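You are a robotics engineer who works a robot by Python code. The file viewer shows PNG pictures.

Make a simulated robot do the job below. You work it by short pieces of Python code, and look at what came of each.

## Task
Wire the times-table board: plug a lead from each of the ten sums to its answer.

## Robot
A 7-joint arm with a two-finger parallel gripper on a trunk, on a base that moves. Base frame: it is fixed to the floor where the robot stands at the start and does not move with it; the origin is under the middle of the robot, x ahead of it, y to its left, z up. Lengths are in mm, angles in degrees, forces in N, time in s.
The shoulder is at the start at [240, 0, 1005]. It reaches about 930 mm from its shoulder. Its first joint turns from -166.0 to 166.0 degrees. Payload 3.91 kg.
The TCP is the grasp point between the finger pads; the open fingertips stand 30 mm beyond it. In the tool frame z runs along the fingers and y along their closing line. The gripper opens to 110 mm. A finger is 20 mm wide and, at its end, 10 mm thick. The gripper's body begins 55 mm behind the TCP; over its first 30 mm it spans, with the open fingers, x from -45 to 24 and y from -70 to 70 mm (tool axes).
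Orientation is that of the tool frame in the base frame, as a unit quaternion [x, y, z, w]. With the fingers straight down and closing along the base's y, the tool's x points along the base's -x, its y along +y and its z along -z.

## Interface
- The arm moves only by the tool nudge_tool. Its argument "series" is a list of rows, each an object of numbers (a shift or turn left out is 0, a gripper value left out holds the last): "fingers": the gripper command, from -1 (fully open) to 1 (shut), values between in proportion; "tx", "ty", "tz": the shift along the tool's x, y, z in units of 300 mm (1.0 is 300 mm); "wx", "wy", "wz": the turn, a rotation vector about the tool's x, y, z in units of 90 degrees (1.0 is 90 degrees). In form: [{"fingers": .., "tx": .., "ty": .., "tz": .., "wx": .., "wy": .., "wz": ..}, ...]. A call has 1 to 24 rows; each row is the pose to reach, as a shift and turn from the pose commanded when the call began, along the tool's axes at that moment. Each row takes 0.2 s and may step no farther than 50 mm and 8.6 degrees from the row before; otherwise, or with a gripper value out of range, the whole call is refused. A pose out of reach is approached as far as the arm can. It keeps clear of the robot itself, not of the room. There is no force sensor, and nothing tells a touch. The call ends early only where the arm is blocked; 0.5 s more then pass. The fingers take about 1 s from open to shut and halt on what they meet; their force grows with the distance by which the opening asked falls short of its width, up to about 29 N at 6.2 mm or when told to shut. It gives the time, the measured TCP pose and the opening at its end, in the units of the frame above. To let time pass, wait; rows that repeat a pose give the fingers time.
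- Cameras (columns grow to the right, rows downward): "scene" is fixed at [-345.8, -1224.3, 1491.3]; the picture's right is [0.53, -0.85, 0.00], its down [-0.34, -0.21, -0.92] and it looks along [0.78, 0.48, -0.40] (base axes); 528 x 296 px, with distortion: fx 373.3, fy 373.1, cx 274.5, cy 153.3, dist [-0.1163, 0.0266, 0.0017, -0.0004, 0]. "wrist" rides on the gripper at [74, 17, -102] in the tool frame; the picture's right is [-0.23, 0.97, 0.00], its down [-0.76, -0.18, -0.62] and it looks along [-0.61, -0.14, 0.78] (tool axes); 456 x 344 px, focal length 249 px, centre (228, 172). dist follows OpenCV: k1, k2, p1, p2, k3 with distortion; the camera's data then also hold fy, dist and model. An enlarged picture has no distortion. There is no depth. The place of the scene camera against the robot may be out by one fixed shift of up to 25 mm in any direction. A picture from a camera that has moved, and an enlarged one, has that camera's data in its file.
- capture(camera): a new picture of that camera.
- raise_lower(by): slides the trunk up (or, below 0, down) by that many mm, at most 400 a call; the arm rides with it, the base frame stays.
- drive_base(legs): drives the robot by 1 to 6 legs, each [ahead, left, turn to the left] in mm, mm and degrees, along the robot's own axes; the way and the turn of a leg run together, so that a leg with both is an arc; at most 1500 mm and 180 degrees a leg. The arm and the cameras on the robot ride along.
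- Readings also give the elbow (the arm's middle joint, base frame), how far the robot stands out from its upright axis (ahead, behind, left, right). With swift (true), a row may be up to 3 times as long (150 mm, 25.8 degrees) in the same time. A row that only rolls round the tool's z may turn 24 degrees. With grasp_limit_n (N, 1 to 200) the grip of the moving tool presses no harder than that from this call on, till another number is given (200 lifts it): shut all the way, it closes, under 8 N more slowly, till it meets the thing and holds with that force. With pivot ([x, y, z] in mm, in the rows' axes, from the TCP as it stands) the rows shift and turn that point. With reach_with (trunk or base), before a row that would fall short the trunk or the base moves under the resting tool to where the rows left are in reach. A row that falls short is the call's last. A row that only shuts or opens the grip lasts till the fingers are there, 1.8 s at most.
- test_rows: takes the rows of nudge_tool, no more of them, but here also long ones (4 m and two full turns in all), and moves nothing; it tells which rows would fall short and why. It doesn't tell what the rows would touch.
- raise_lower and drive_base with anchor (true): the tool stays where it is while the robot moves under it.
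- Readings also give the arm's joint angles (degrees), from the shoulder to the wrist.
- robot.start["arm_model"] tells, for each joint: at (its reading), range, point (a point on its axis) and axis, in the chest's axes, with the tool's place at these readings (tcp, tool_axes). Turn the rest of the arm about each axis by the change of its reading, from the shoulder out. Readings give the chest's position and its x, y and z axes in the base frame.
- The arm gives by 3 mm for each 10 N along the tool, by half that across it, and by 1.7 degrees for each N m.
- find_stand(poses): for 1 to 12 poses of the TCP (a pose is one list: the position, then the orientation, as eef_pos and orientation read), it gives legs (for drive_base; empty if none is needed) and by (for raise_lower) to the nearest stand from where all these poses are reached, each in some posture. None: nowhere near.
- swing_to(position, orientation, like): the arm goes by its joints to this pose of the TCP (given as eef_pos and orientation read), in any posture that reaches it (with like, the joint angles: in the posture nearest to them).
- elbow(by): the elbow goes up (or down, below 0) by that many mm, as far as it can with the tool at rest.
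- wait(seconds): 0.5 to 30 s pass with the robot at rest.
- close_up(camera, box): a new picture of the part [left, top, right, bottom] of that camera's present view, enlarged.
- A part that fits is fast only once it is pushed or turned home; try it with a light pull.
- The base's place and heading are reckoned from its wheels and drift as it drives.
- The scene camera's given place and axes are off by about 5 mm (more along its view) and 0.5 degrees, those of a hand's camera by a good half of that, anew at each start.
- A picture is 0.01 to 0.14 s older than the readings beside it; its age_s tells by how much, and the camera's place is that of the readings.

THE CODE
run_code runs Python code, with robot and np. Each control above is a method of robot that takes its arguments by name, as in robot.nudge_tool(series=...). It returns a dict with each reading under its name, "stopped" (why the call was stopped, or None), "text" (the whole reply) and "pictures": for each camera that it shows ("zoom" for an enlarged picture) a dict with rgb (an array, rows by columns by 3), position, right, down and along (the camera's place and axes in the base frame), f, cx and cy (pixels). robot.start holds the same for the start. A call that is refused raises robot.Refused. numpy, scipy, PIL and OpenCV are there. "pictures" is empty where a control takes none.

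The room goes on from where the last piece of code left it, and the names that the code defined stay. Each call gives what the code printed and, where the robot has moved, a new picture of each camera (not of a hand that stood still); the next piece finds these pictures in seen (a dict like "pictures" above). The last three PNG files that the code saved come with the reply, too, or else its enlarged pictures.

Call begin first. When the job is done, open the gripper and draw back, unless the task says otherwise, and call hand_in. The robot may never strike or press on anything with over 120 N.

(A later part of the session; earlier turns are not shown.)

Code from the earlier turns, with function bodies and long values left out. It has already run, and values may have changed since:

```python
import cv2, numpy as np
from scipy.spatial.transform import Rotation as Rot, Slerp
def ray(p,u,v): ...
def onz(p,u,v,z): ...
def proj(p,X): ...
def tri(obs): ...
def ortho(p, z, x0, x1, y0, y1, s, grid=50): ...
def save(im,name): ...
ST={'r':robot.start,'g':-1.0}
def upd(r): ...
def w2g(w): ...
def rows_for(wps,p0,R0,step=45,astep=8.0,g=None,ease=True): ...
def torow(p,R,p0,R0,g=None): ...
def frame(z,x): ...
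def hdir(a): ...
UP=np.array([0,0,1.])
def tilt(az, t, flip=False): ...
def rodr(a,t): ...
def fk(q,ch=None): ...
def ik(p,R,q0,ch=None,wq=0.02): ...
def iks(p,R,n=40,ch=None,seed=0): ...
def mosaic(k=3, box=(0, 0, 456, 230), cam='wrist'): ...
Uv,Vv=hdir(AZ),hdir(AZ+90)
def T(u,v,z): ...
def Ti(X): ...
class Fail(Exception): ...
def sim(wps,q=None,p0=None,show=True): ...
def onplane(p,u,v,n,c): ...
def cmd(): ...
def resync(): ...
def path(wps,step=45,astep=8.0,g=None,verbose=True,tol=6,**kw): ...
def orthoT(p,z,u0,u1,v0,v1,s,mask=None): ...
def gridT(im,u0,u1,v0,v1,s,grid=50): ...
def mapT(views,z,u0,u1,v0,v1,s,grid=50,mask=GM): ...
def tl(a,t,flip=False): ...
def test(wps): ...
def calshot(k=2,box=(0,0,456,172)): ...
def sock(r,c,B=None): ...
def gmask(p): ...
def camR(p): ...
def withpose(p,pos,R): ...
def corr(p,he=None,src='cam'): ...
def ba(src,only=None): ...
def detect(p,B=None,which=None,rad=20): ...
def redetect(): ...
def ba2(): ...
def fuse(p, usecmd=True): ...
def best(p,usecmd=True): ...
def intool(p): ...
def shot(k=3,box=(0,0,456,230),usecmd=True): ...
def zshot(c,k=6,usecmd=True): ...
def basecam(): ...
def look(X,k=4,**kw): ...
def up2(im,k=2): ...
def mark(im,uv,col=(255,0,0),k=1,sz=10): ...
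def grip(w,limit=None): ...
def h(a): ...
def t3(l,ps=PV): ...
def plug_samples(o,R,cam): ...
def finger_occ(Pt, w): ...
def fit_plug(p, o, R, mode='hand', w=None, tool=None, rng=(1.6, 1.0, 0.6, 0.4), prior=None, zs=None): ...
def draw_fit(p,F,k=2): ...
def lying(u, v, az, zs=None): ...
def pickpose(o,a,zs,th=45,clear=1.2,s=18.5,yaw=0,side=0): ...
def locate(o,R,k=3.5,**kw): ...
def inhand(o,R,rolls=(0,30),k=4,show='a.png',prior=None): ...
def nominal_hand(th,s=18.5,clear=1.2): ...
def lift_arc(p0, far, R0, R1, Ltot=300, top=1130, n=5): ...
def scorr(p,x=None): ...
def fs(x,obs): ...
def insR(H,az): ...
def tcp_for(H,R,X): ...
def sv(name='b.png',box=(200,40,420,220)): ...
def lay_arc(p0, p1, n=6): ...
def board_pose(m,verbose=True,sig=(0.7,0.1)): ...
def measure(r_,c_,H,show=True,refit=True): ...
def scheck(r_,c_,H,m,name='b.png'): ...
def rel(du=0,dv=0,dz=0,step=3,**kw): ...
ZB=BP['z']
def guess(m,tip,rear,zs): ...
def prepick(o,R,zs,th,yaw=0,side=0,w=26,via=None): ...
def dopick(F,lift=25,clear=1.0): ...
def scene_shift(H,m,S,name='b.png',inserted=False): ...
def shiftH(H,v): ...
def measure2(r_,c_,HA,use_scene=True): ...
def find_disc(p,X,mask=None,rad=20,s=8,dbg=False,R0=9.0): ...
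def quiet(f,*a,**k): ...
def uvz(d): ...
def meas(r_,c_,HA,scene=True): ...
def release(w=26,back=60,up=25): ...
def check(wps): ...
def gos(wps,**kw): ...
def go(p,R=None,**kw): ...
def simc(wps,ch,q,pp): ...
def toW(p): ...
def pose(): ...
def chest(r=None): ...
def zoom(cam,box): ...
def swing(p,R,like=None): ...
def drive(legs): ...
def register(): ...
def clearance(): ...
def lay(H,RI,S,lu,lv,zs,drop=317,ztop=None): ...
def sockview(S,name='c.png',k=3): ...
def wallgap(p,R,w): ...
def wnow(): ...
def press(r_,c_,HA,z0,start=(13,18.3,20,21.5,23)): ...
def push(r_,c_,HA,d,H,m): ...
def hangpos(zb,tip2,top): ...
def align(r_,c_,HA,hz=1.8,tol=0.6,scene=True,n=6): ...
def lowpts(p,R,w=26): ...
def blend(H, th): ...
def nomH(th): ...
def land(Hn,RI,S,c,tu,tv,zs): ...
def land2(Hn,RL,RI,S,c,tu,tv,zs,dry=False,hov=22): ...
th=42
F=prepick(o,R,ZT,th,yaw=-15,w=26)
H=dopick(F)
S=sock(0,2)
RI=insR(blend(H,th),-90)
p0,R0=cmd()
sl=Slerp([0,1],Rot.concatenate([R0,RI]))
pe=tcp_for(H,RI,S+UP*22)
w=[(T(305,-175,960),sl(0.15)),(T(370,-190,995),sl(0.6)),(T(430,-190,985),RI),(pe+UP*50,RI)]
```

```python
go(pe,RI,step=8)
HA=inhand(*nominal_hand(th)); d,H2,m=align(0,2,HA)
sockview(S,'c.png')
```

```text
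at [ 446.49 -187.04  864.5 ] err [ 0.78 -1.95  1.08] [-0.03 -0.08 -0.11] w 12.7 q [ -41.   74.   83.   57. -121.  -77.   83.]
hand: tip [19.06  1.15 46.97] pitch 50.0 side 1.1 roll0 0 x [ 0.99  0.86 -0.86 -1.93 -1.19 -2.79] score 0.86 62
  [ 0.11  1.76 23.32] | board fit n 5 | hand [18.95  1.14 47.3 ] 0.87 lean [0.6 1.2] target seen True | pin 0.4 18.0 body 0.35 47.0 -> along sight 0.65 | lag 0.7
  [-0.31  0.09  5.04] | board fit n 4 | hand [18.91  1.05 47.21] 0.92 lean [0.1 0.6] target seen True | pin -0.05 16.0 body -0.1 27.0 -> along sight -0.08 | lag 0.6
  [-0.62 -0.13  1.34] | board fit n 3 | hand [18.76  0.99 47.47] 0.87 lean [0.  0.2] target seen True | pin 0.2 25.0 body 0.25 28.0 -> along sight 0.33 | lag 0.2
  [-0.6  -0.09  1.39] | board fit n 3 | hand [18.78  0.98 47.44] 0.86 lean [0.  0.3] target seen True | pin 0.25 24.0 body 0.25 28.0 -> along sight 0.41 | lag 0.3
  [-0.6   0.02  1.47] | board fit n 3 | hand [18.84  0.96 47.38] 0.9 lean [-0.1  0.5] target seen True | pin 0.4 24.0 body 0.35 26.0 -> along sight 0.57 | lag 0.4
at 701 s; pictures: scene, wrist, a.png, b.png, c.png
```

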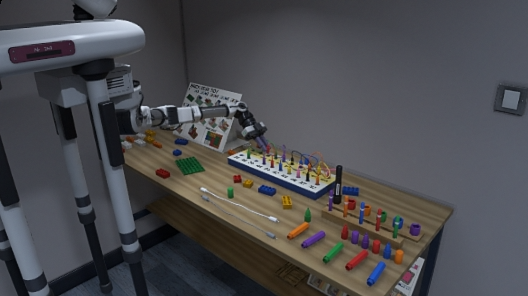

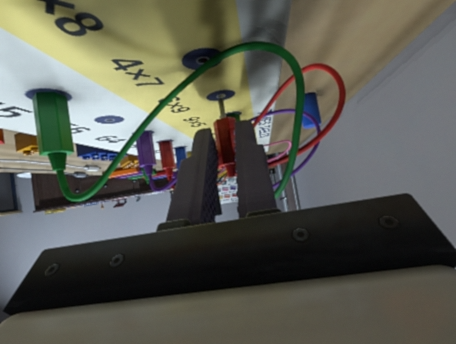

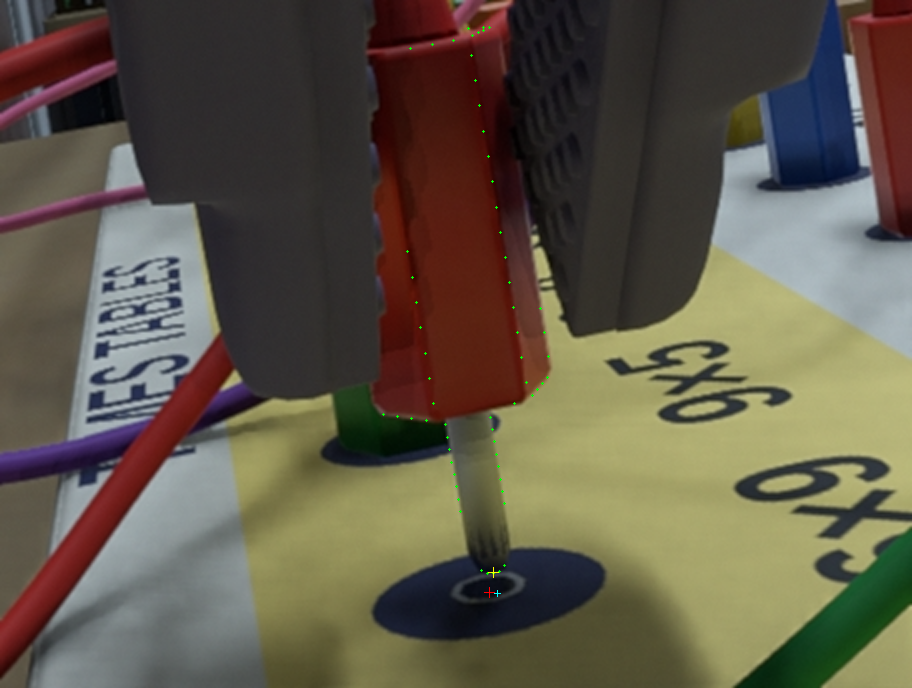

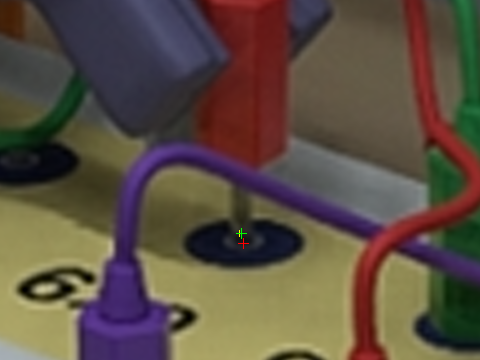

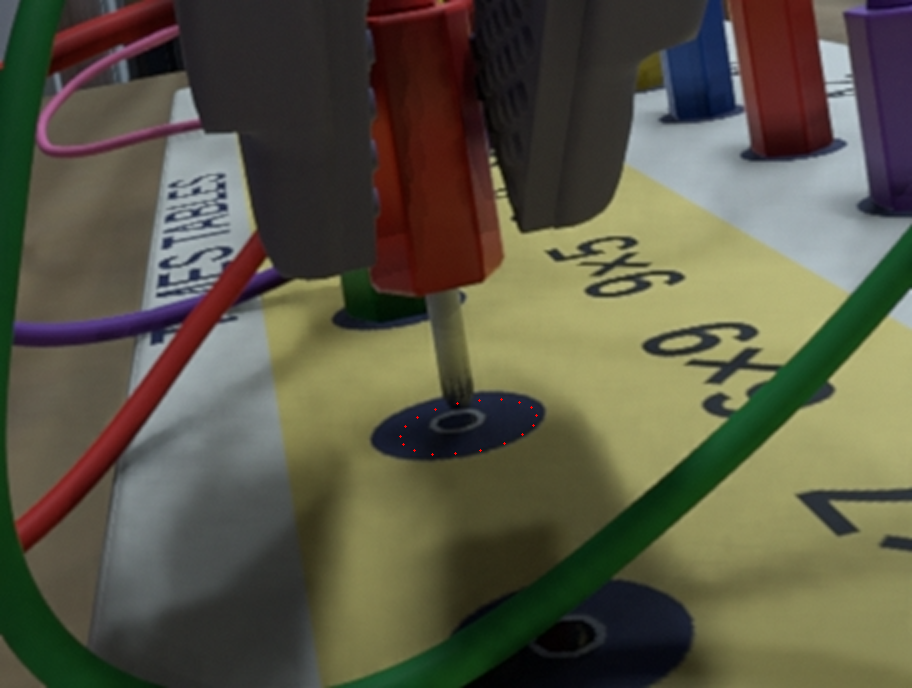

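```python
push(0,2,HA,d,H2,m)
sockview(S,'c.png')
release(back=65,up=40)
zb=sv('b.png',(215,110,345,205))
```

```text
[ 0.11  0.72 -3.96] | board fit n 3 | hand [19.24  1.01 46.73] 0.83 lean [0.3 1.9] target seen True |  | lag 2.2
  [ 0.09  0.52 -8.71] | board fit n 2 | hand [19.1   0.97 46.81] 0.61 lean [0.2 1.3] target seen False |  | lag 4.3
  [  0.29  -0.66 -13.68] | board fit n 1 | hand [18.68  1.01 47.2 ] 0.55 lean [ 0.4 -0.7] target seen False |  | lag 4.6
  [  0.32   0.63 -13.89] | board fit n 1 | hand [19.39  1.   46.31] 0.5 lean [0.2 1.3] target seen False |  | lag 6.0
  [  0.58  -0.1  -13.6 ] | board fit n 1 | hand [18.73  1.19 47.29] 0.45 lean [0.7 0.4] target seen False |  | lag -0.8
home depth -13.89 after pull -13.6 hand rose 0.65
width 26.2
at 709 s; pictures: scene, wrist, a.png, c.png, b.png
```

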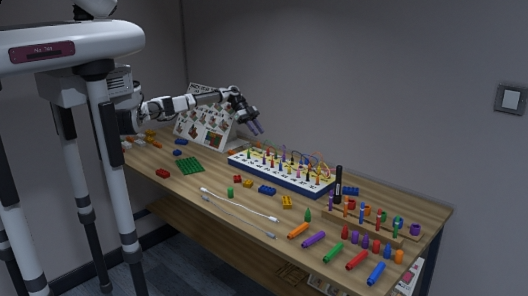

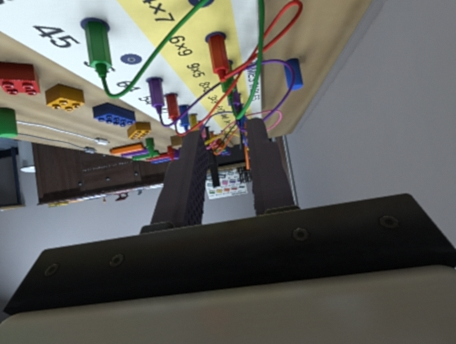

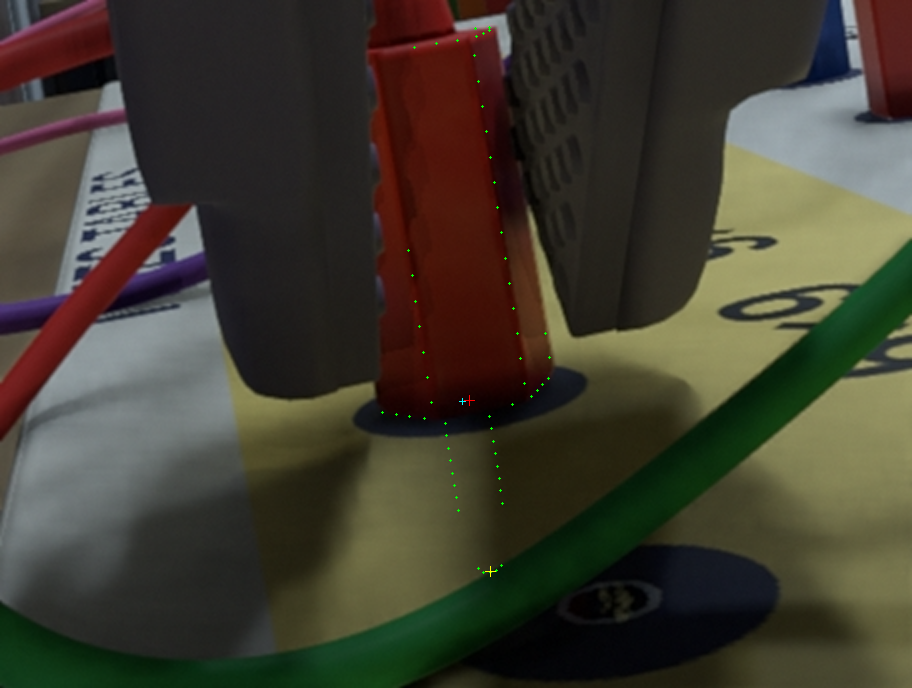

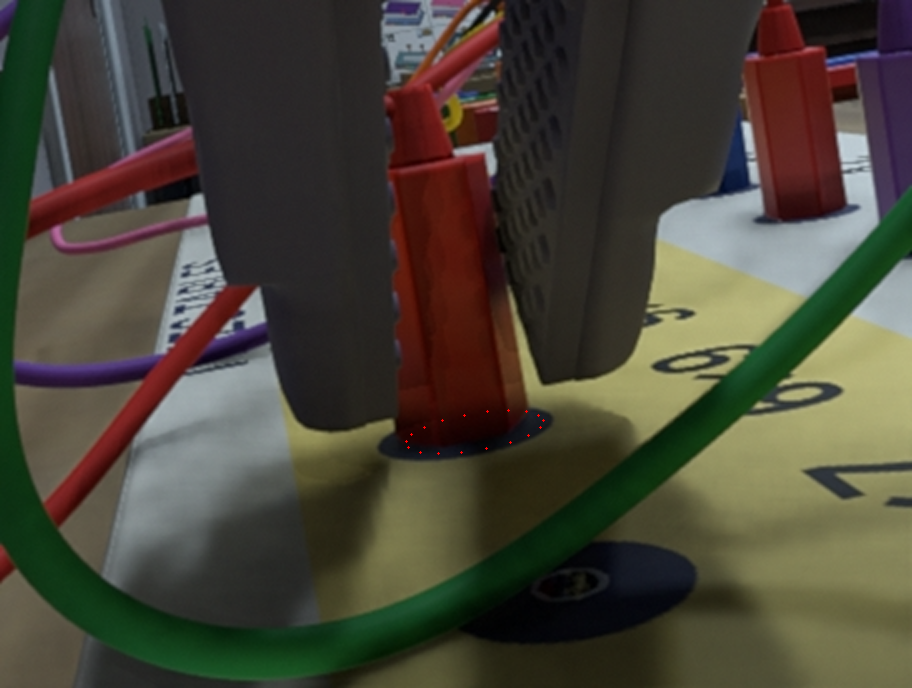

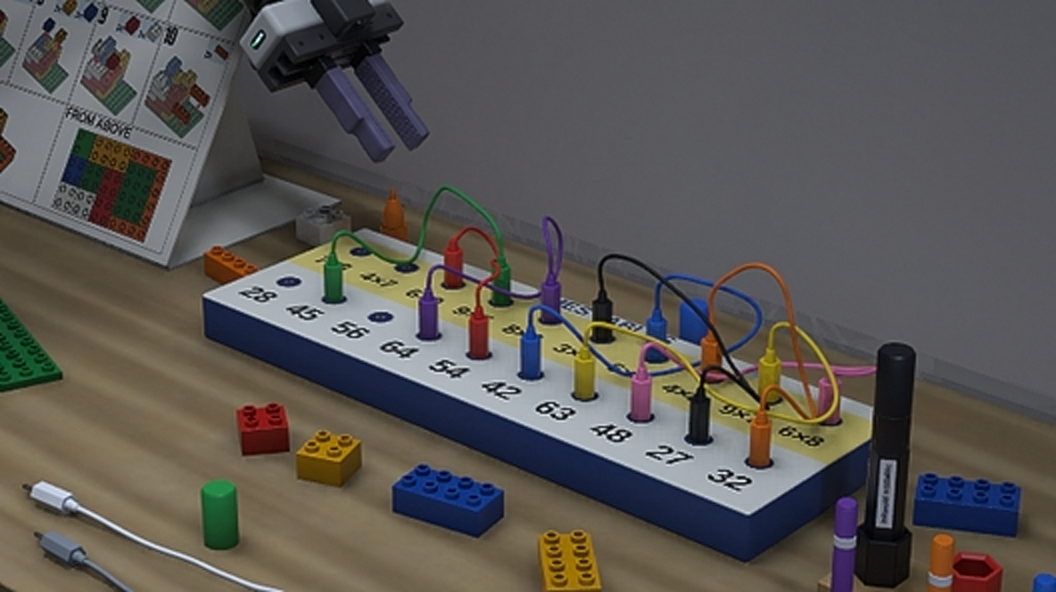

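```python
p0,R0=cmd()
w=[(p0+UP*30-Uv*10,R0),(T(410,-130,965),tl(100,8))]
sim(w);gos(w,step=24);clearance()
mtop=shot(3);im=mtop['rgb'].copy();save(im,'c.png')
zb=sv('b.png',(232,128,292,175))
```

```text
sim err 0.0 margin 21 [ -39.  103.  101.   77. -100.  -89.   44.] elbow [ 103.   21. 1204.]
at [ 411.7  -130.27  965.8 ] err [ 1.64 -0.54  0.8 ] [-0.13 -0.49  0.17] w 26.2 q [ -39.  104.  102.   77. -100.  -88.   44.]
axis clearance: marker 533 card 198 wall 186 elbow [ 103.   20. 1209.]
at 711 s; pictures: scene, wrist, c.png, b.png
```

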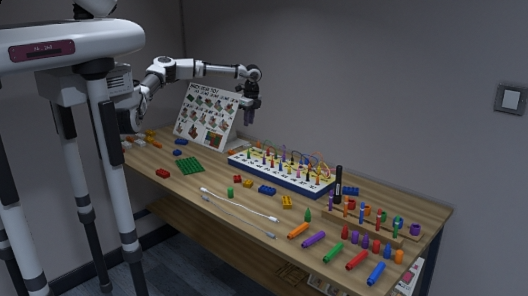

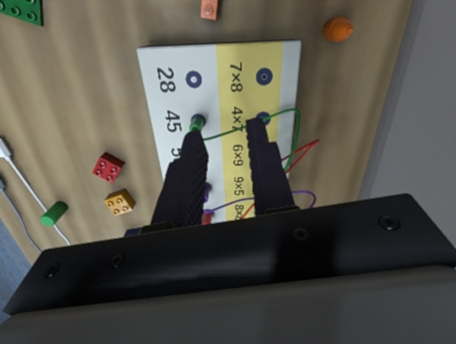

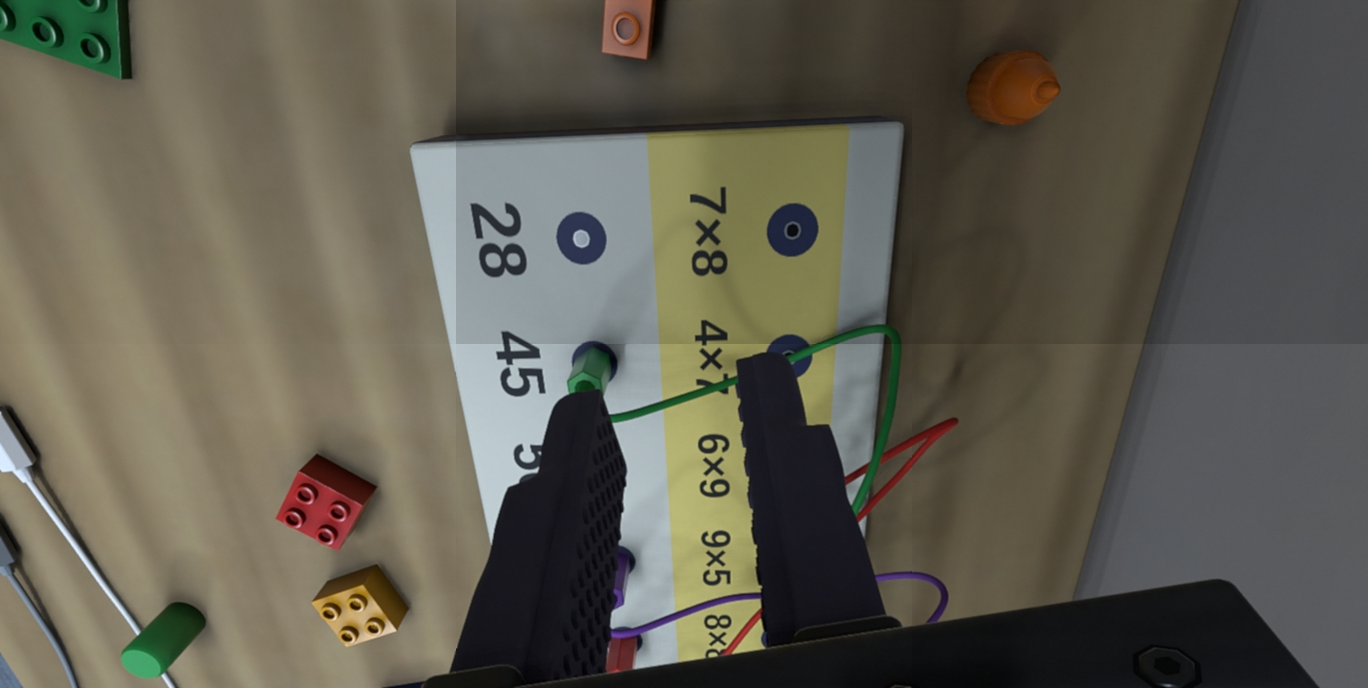

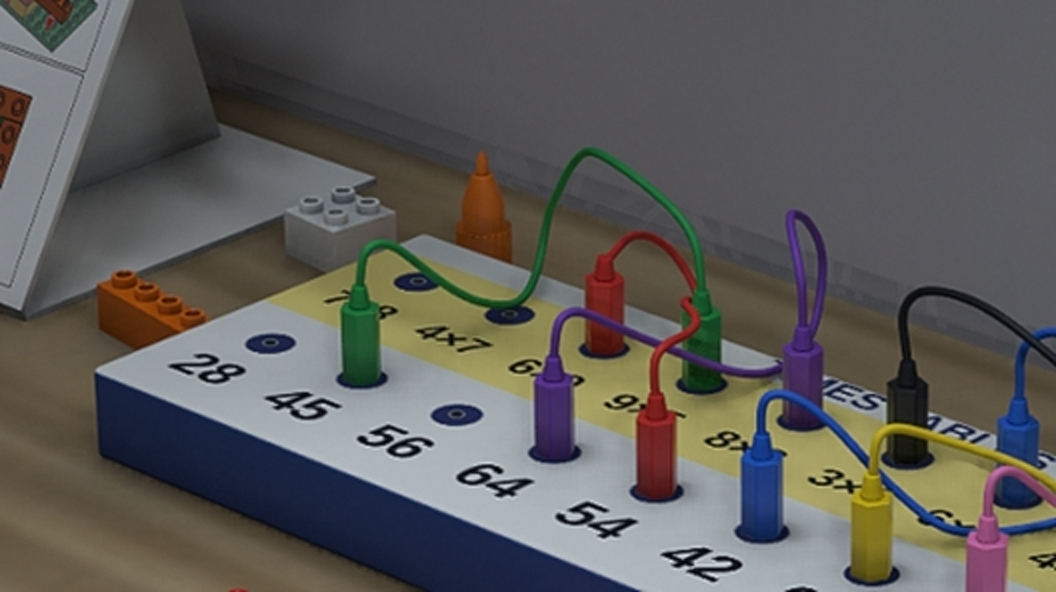

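```python
S=sock(0,1);s=Ti(S);print(s)
grip(6)
Rp=tl(90,0)
w=[(T(s[0]+2,s[1]+22,ZB+30+60),Rp)];sim(w+[(T(s[0]+2,s[1]-25,ZB+31),Rp)])
gos(w,step=15);go(T(s[0]+2,s[1]+22,ZB+30+12),Rp,step=8);clearance()
m=shot(3);save(m['rgb'],'c.png')
zb=sv('b.png',(232,128,292,175))
```

```text
[ 446.35 -163.72  795.38]
width 5.9
sim err 0.0 margin 24 [-30.  89. 105.  64. -96. -76.  57.] elbow [ 137.  -25. 1116.]
at [ 450.64 -142.85  884.8 ] err [ 2.09 -1.47 -0.58] [-0.01 -0.16  0.06] w 5.9 q [-35.  93. 102.  66. -98. -80.  60.]
at [ 449.13 -142.88  837.2 ] err [ 0.59 -1.27 -0.18] [ 0.14 -0.34  0.22] w 5.9 q [-34.  89. 104.  65. -95. -77.  60.]
axis clearance: marker 525 card 169 wall 151 elbow [ 125.   -0. 1120.]
at 715 s; pictures: scene, wrist, c.png, b.png
```

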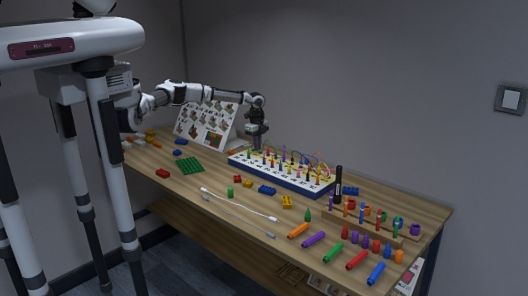

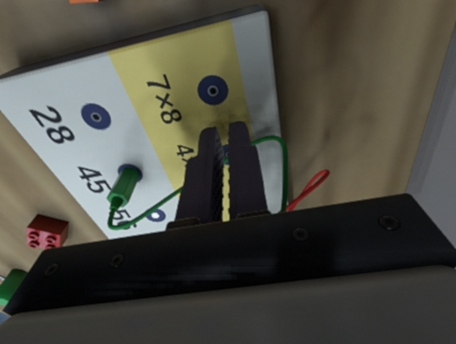

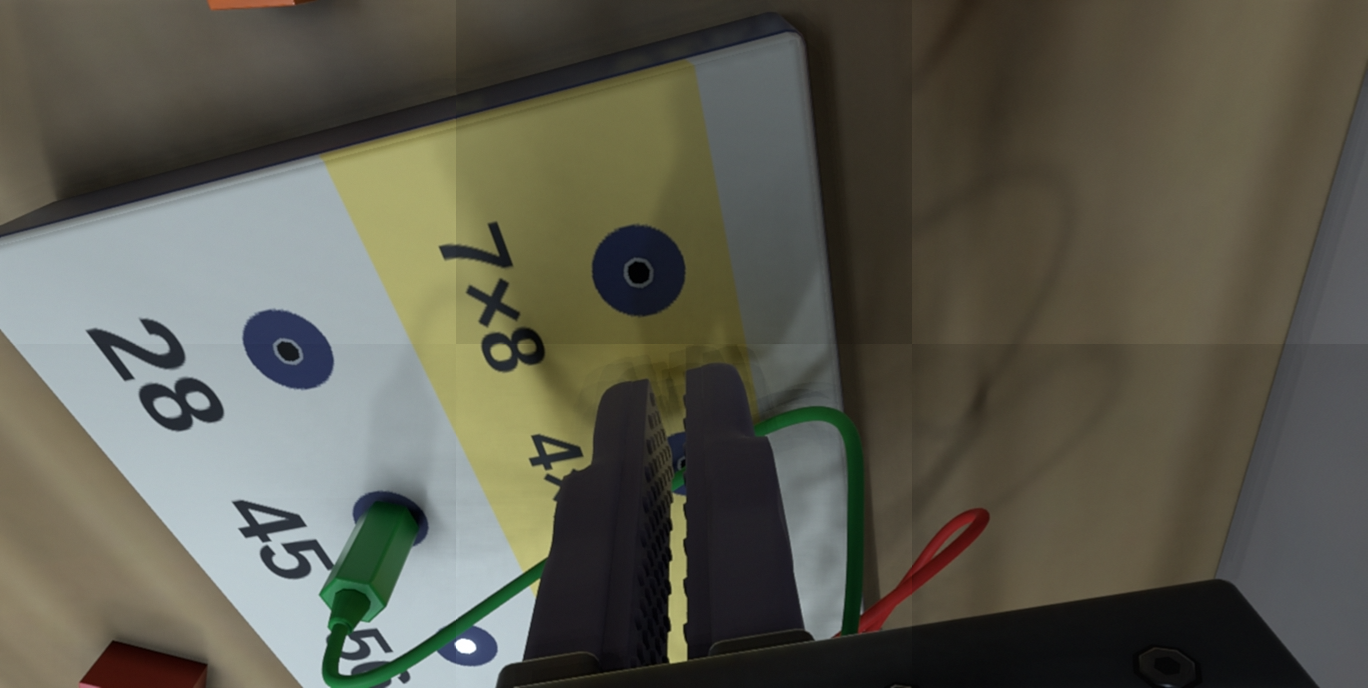

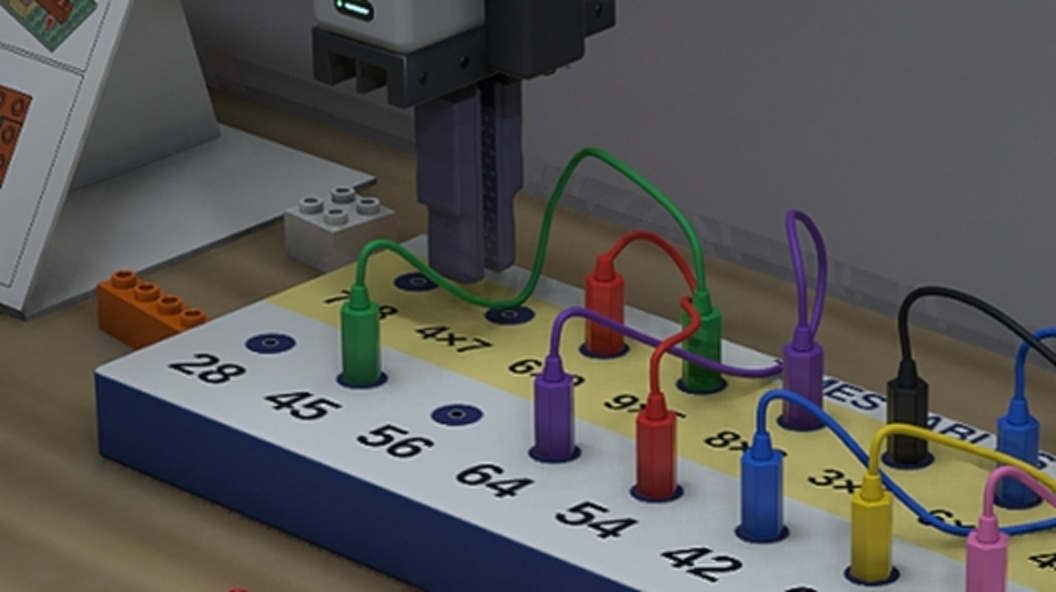

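```python
go(T(s[0]+2,s[1]+22,ZB+30+2),Rp,step=4)
go(T(s[0]+2,s[1]-19,ZB+30+2),Rp,step=5)
upd(robot.wait(seconds=2))
zb=sv('a.png',(232,128,292,175))
go(T(s[0]+2,s[1]+25,ZB+30+3),Rp,step=5)
go(T(s[0]-5,s[1]+35,ZB+30+40),Rp,step=10)
upd(robot.wait(seconds=1))
m=shot(3);save(m['rgb'],'c.png')
zb=sv('b.png',(232,128,292,175))
```

```text
at [ 448.81 -141.52  828.1 ] err [0.49 0.13 0.72] [ 0.14 -0.34  0.22] w 5.9 q [-34.  88. 104.  64. -94. -76.  60.]
at [ 447.9  -183.78  828.7 ] err [-0.61 -0.97  1.32] [ 0.14 -0.34  0.06] w 5.9 q [-31.  87. 103.  65. -93. -77.  56.]
at [ 449.17 -139.94  829.9 ] err [ 0.62 -1.33  1.52] [-0.03 -0.32  0.22] w 5.9 q [-34.  86. 102.  64. -92. -77.  61.]
at [ 442.49 -129.05  865.7 ] err [ 1.07 -0.5   0.32] [ 0.14 -0.34  0.22] w 5.9 q [-37.  88. 100.  68. -92. -80.  60.]
at 725 s; pictures: scene, wrist, a.png, c.png, b.png
```

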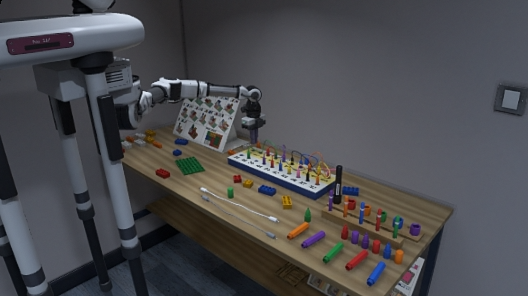

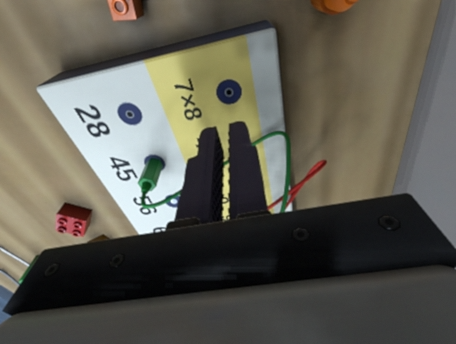

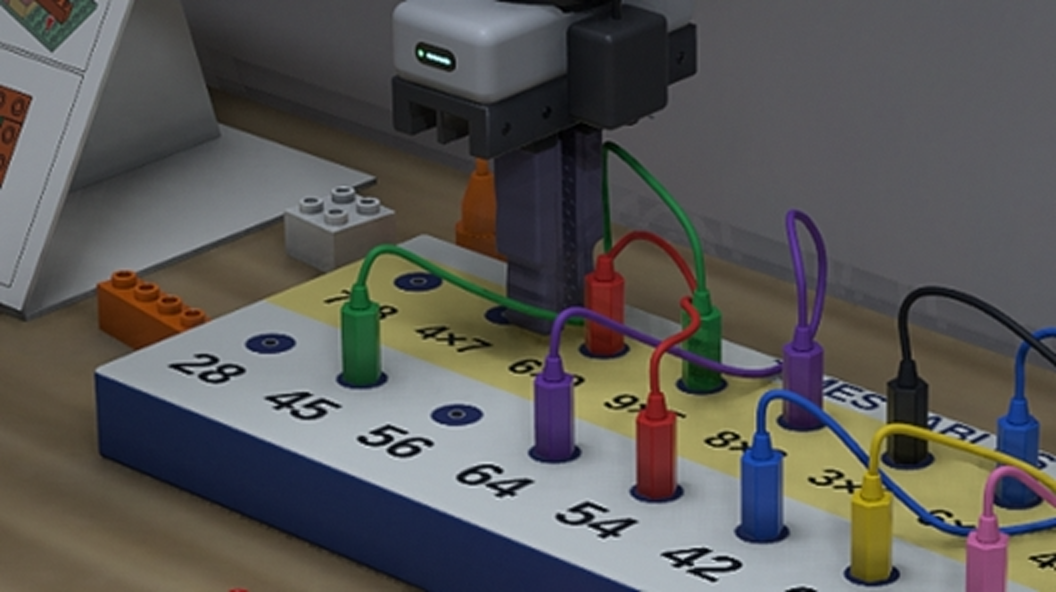

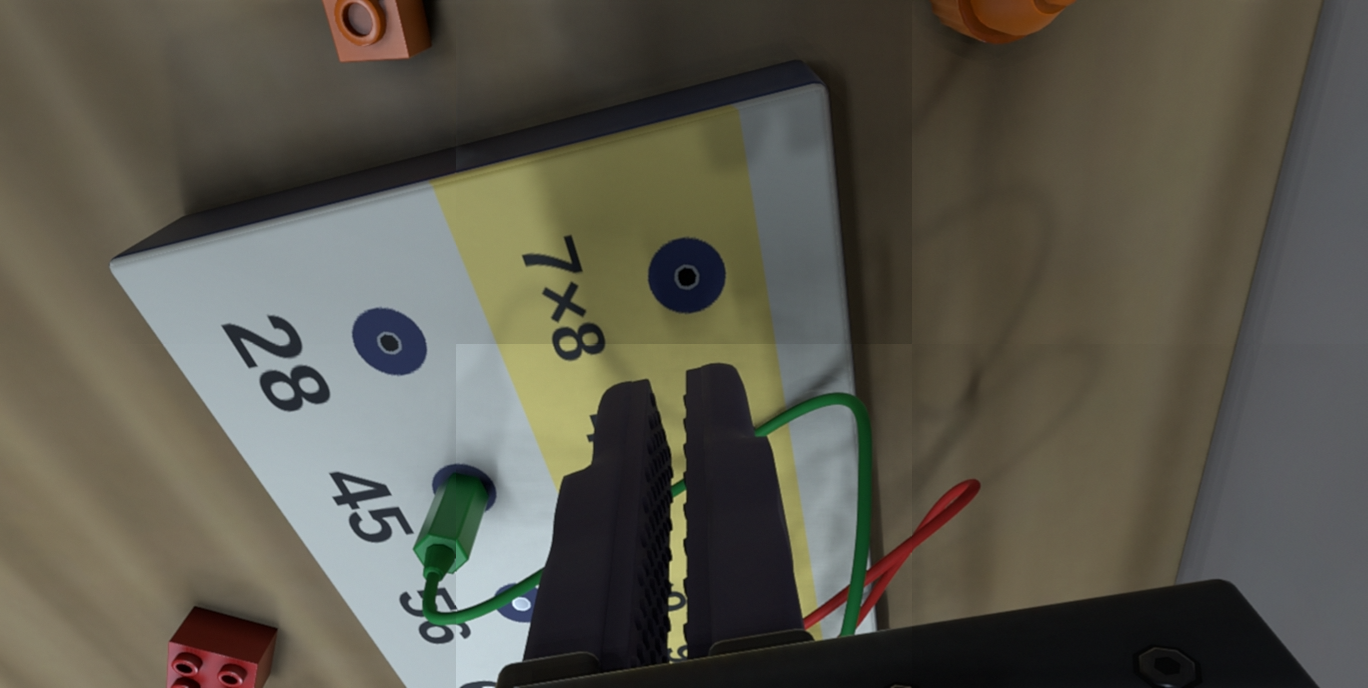

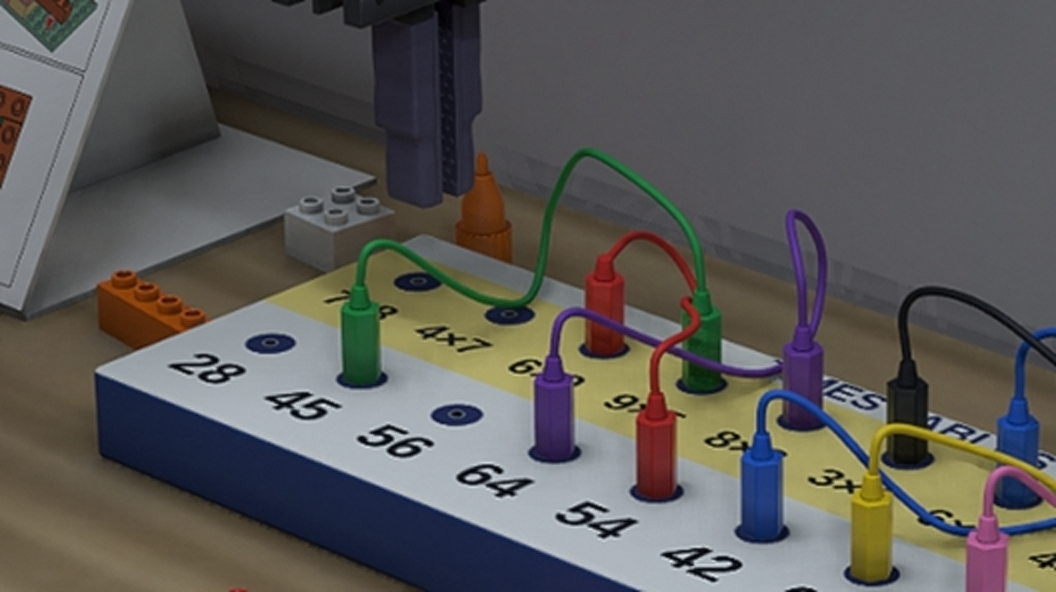

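```python
r=ST['r'];print(r['text'])
mm,ob=board_pose(m,sig=(5,0.3))
# 3D shape of the green cable: top view polyline against the scene polyline
top=np.array([(612,418),(640,412),(690,395),(735,380),(800,355),(850,333),(885,327),(896,345),(893,400),(882,450),(860,505)],float)
sc=np.array([(360,285),(363,255),(382,243),(405,252),(440,282),(475,301),(505,304),(528,293),(540,265),(548,220),(565,175),(587,152),(620,168),(660,200),(690,235),(702,285)],float)
sc=np.concatenate([a+(b-a)*np.linspace(0,1,30)[:,None] for a,b in zip(sc[:-1],sc[1:])]);sch=h(sc)
for x,y in top:
    zs=np.arange(ZB,ZB+100,0.5);X=np.array([onz(mtop,x,y,z) for z in zs]);P=proj(zb,X)
    dd=np.linalg.norm(P[:,None]-sch[None],axis=2).min(1)
    idx=[i for i in range(len(zs)) if dd[i]<0.8 and dd[i]<=dd[max(0,i-6):i+7].min()]
    print((x,y),[Ti(X[i]).round().tolist() for i in idx])
```

```text
time_s: 724.8
eef_pos: [964.4, -282.5, 866.1]
orientation: [0.759, 0.651, 0.003, 0.001]
width: 5.9
joint angles: [-37.0, 88.5, 100.0, 67.6, -92.2, -80.0, 60.2]
elbow: [664.1, -86.0, 1131.0]
trunk travel left (down, up): [-661.0, 21.0]
robot x, y, heading: [92.5, -197.6, -8.2]
stands out: [929.0, 340.0, 340.0, 340.0]
chest position: [233.2, -217.5, 1146.1]
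chest axes: [[0.9899, -0.142, 0.0], [0.142, 0.9899, 0.0], [0.0, 0.0, 1.0]]
board fit n 3 dx [-0.89 -0.41 -0.2   0.04 -0.03  0.07] rms px 0.04
(np.float64(612.0), np.float64(418.0)) [[383.0, -166.0, 843.0]]
(np.float64(640.0), np.float64(412.0)) [[392.0, -166.0, 837.0]]
(np.float64(690.0), np.float64(395.0)) [[409.0, -168.0, 820.0]]
(np.float64(735.0), np.float64(380.0)) [[426.0, -167.0, 808.0]]
(np.float64(800.0), np.float64(355.0)) [[451.0, -161.0, 799.0]]
(np.float64(850.0), np.float64(333.0)) [[470.0, -154.0, 798.0]]
(np.float64(885.0), np.float64(327.0)) [[480.0, -149.0, 808.0]]
(np.float64(896.0), np.float64(345.0)) [[482.0, -152.0, 821.0]]
(np.float64(893.0), np.float64(400.0)) [[478.0, -164.0, 841.0]]
(np.float64(882.0), np.float64(450.0)) [[473.0, -177.0, 853.0]]
(np.float64(860.0), np.float64(505.0)) [[466.0, -195.0, 858.0]]
at 725 s; pictures: none, as the robot has not moved
```

```python
Rg=tl(193,0);grip(14)
pc=np.array([453,-160.5])
w=[(T(445,-140,ZB+30+85),cmd()[1]),(T(pc[0]-3,pc[1]+3,ZB+30+85),Rg)]
sim(w+[(T(*pc,ZB+31),Rg)])
gos(w,step=15);go(T(pc[0]-3,pc[1]+2,ZB+30+40),Rg,step=10);go(T(*pc,ZB+30+12),Rg,step=8);clearance()
m=shot(3);save(m['rgb'],'c.png')
zb=sv('b.png',(232,128,292,175))
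```

```text
width 13.7
sim err 0.0 margin 31 [-31.  86. 104.  62. -93. -76. -43.] elbow [ 132.  -16. 1116.]
at [ 449.47 -157.2   910.  ] err [-0.48  0.37 -0.38] [ 0.12 -0.23 -0.23] w 13.7 q [-33.  90.  99.  66. -94. -82. -44.]
at [ 449.92 -158.75  866.5 ] err [-0.12 -0.24  1.12] [ 0.12 -0.23 -0.23] w 13.7 q [-33.  86. 100.  64. -90. -79. -44.]
at [ 454.21 -160.91  839.3 ] err [ 1.13 -0.59  1.92] [ 0.12 -0.23 -0.23] w 13.7 q [-31.  84. 102.  61. -90. -77. -43.]
axis clearance: marker 509 card 186 wall 146 elbow [ 133.  -17. 1126.]
at 732 s; pictures: scene, wrist, c.png, b.png
```

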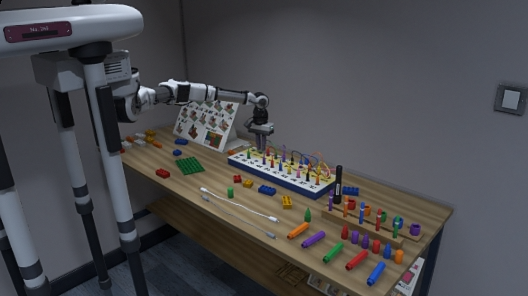

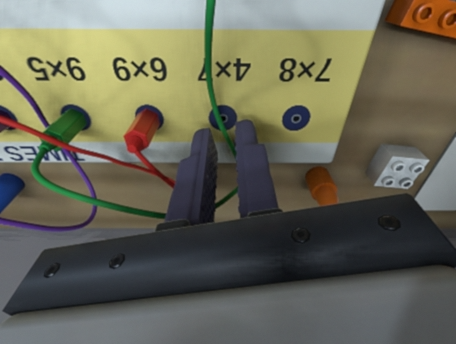

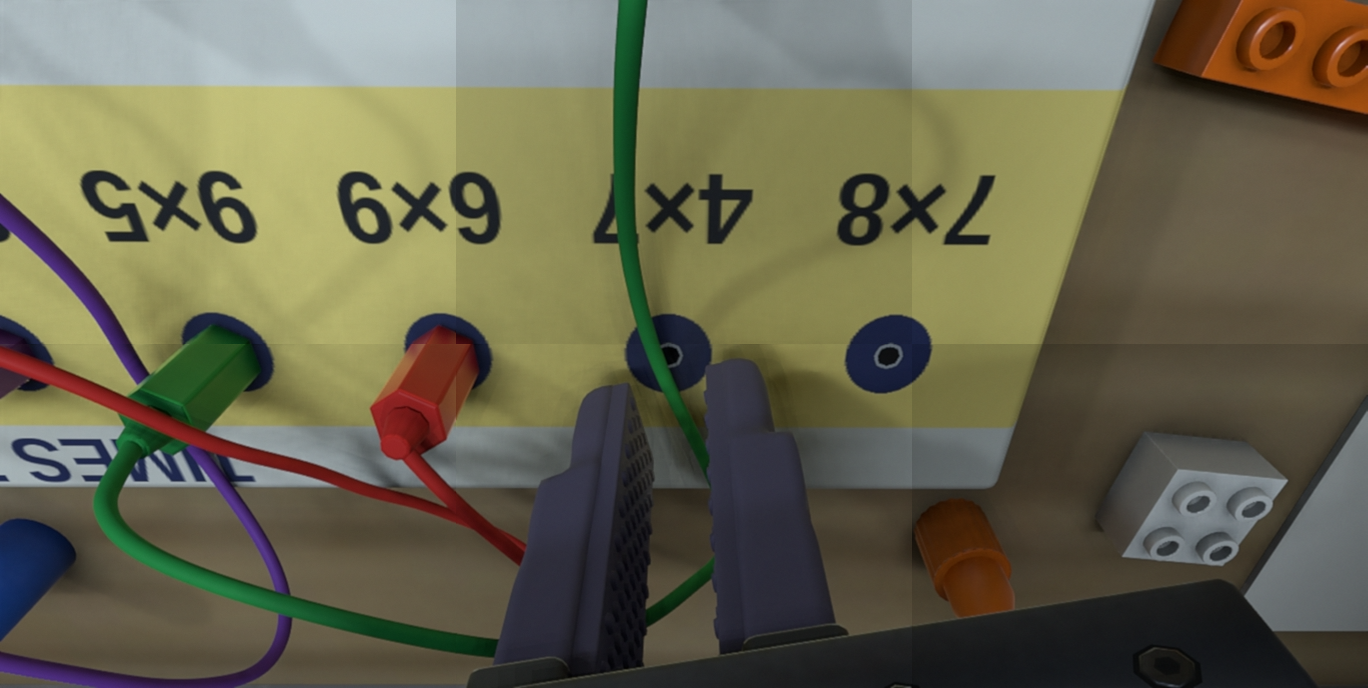

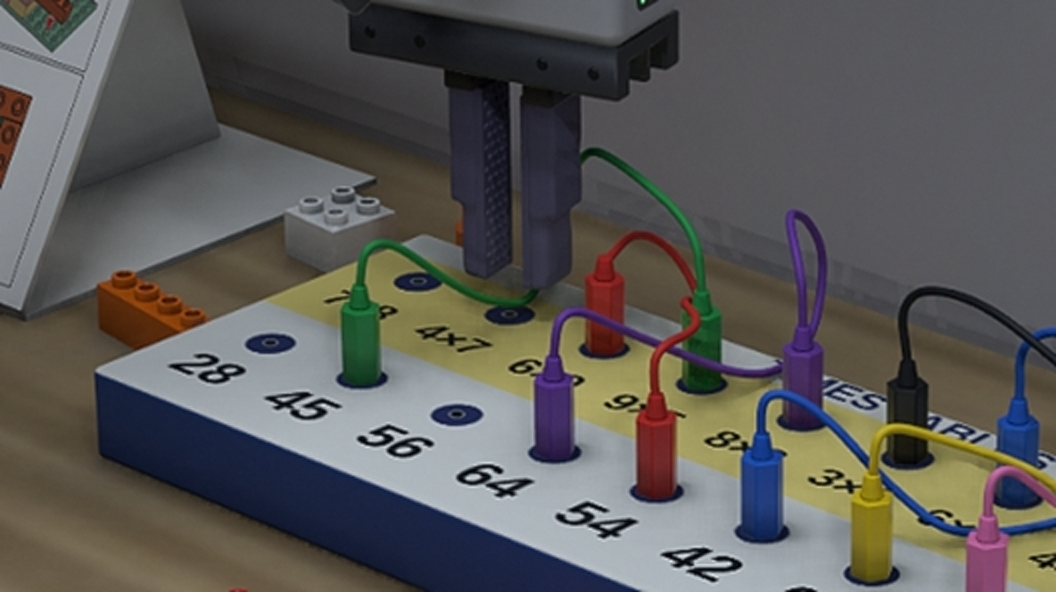

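```python
go(T(pc[0]-1,pc[1],ZB+30+0.2),Rg,step=3)
grip(0)
go(T(449,-162,ZB+30+25),Rg,step=6)
go(T(449,-168,860+30),Rg,step=8)
m=shot(3);save(m['rgb'],'c.png')
zb=sv('b.png',(232,120,302,175))
```

```text
at [ 453.49 -160.21  825.5 ] err [ 1.52  0.05 -0.08] [ 0.12 -0.23 -0.23] w 13.7 q [-31.  83. 102.  60. -89. -76. -42.]
width 1.8
at [ 449.54 -162.15  851.5 ] err [ 0.51 -0.24  1.12] [ 0.12 -0.23 -0.23] w 1.8 q [-32.  85. 100.  64. -90. -78. -44.]
at [ 450.3  -168.21  891.4 ] err [ 1.25 -0.41  1.4 ] [ 0.12 -0.23 -0.  ] w 1.8 q [-32.  88.  99.  66. -92. -81. -45.]
at 737 s; pictures: scene, wrist, c.png, b.png
```

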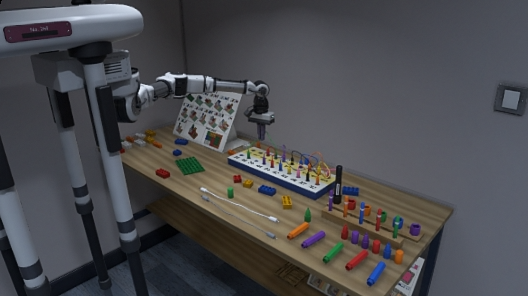

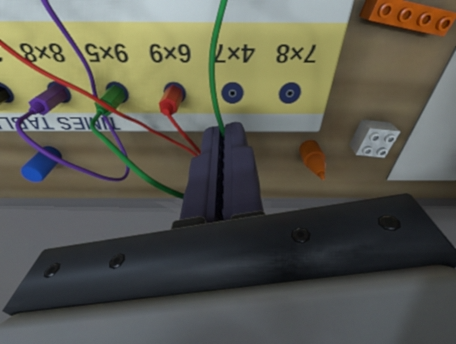

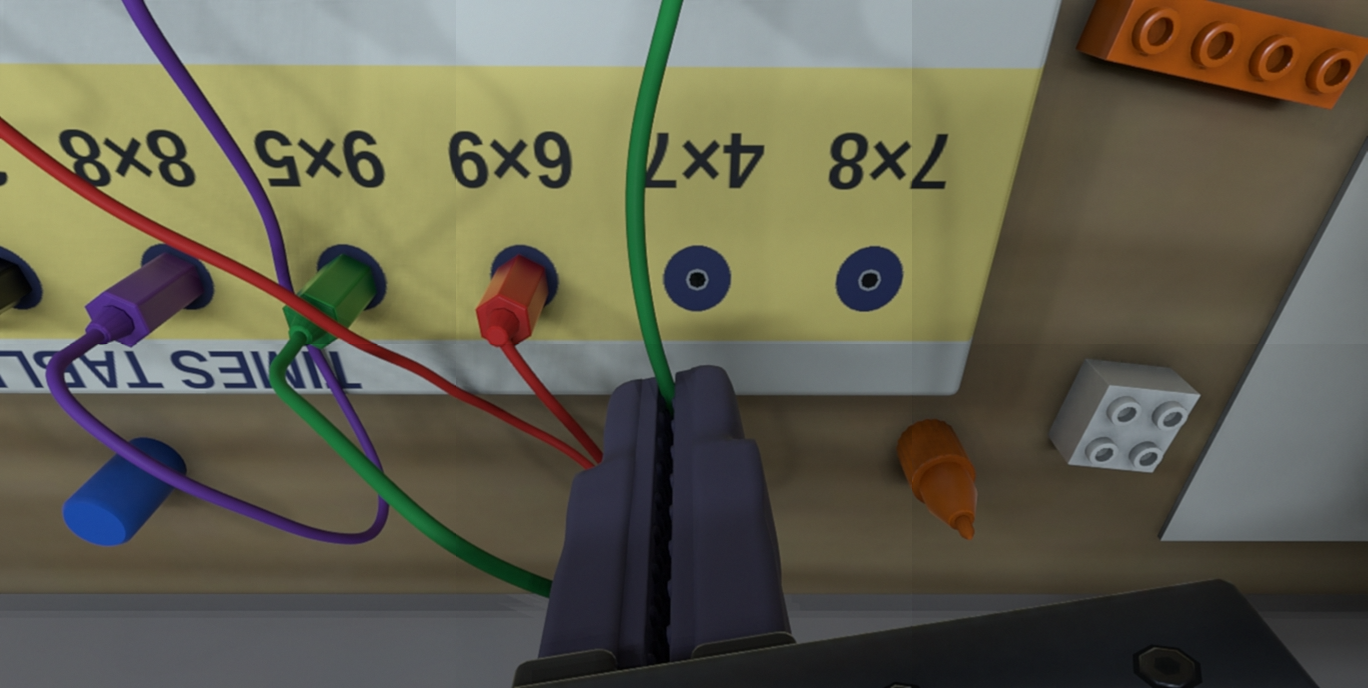

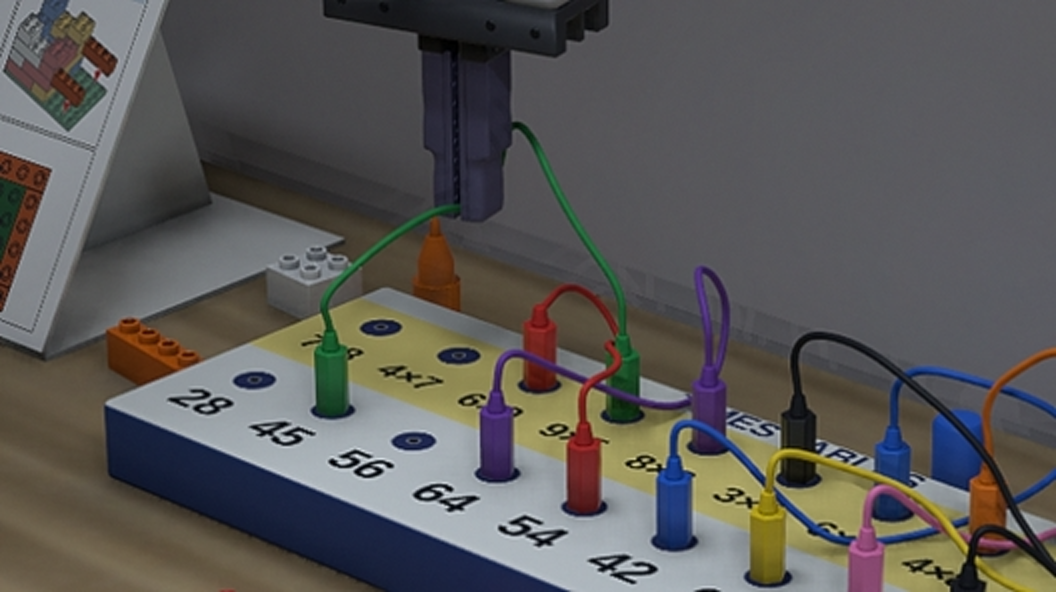

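```python
a1=Ti(sock(1,1))
def arcp(az,r,zt): return T(a1[0]+r*np.cos(np.radians(az)),a1[1]+r*np.sin(np.radians(az)),zt+30)
w=[(arcp(az,81,858),tl(180+az+5,0)) for az in (-15,-28,-40,-52)]
sim(w);gos(w,step=8)
zb=sv('a.png',(232,120,302,175))
go(arcp(-52,87,835),step=6)
m=shot(3);save(m['rgb'],'c.png')
zb=sv('b.png',(232,120,302,175))
```

```text
sim err 0.0 margin 34 [-31.  88.  99.  74. -90. -81.   5.] elbow [ 134.  -14. 1152.]
at [ 420.82 -227.04  889.3 ] err [ 0.58 -0.29  1.3 ] [-0.11 -0.2  -0.22] w 1.8 q [-31.  88.  99.  74. -91. -80.   5.]
at [ 423.54 -230.15  864.6 ] err [-0.13  1.46 -0.4 ] [-0.16 -0.3  -0.22] w 1.8 q [-30.  86. 100.  72. -89. -79.   6.]
at 742 s; pictures: scene, wrist, a.png, c.png, b.png
```

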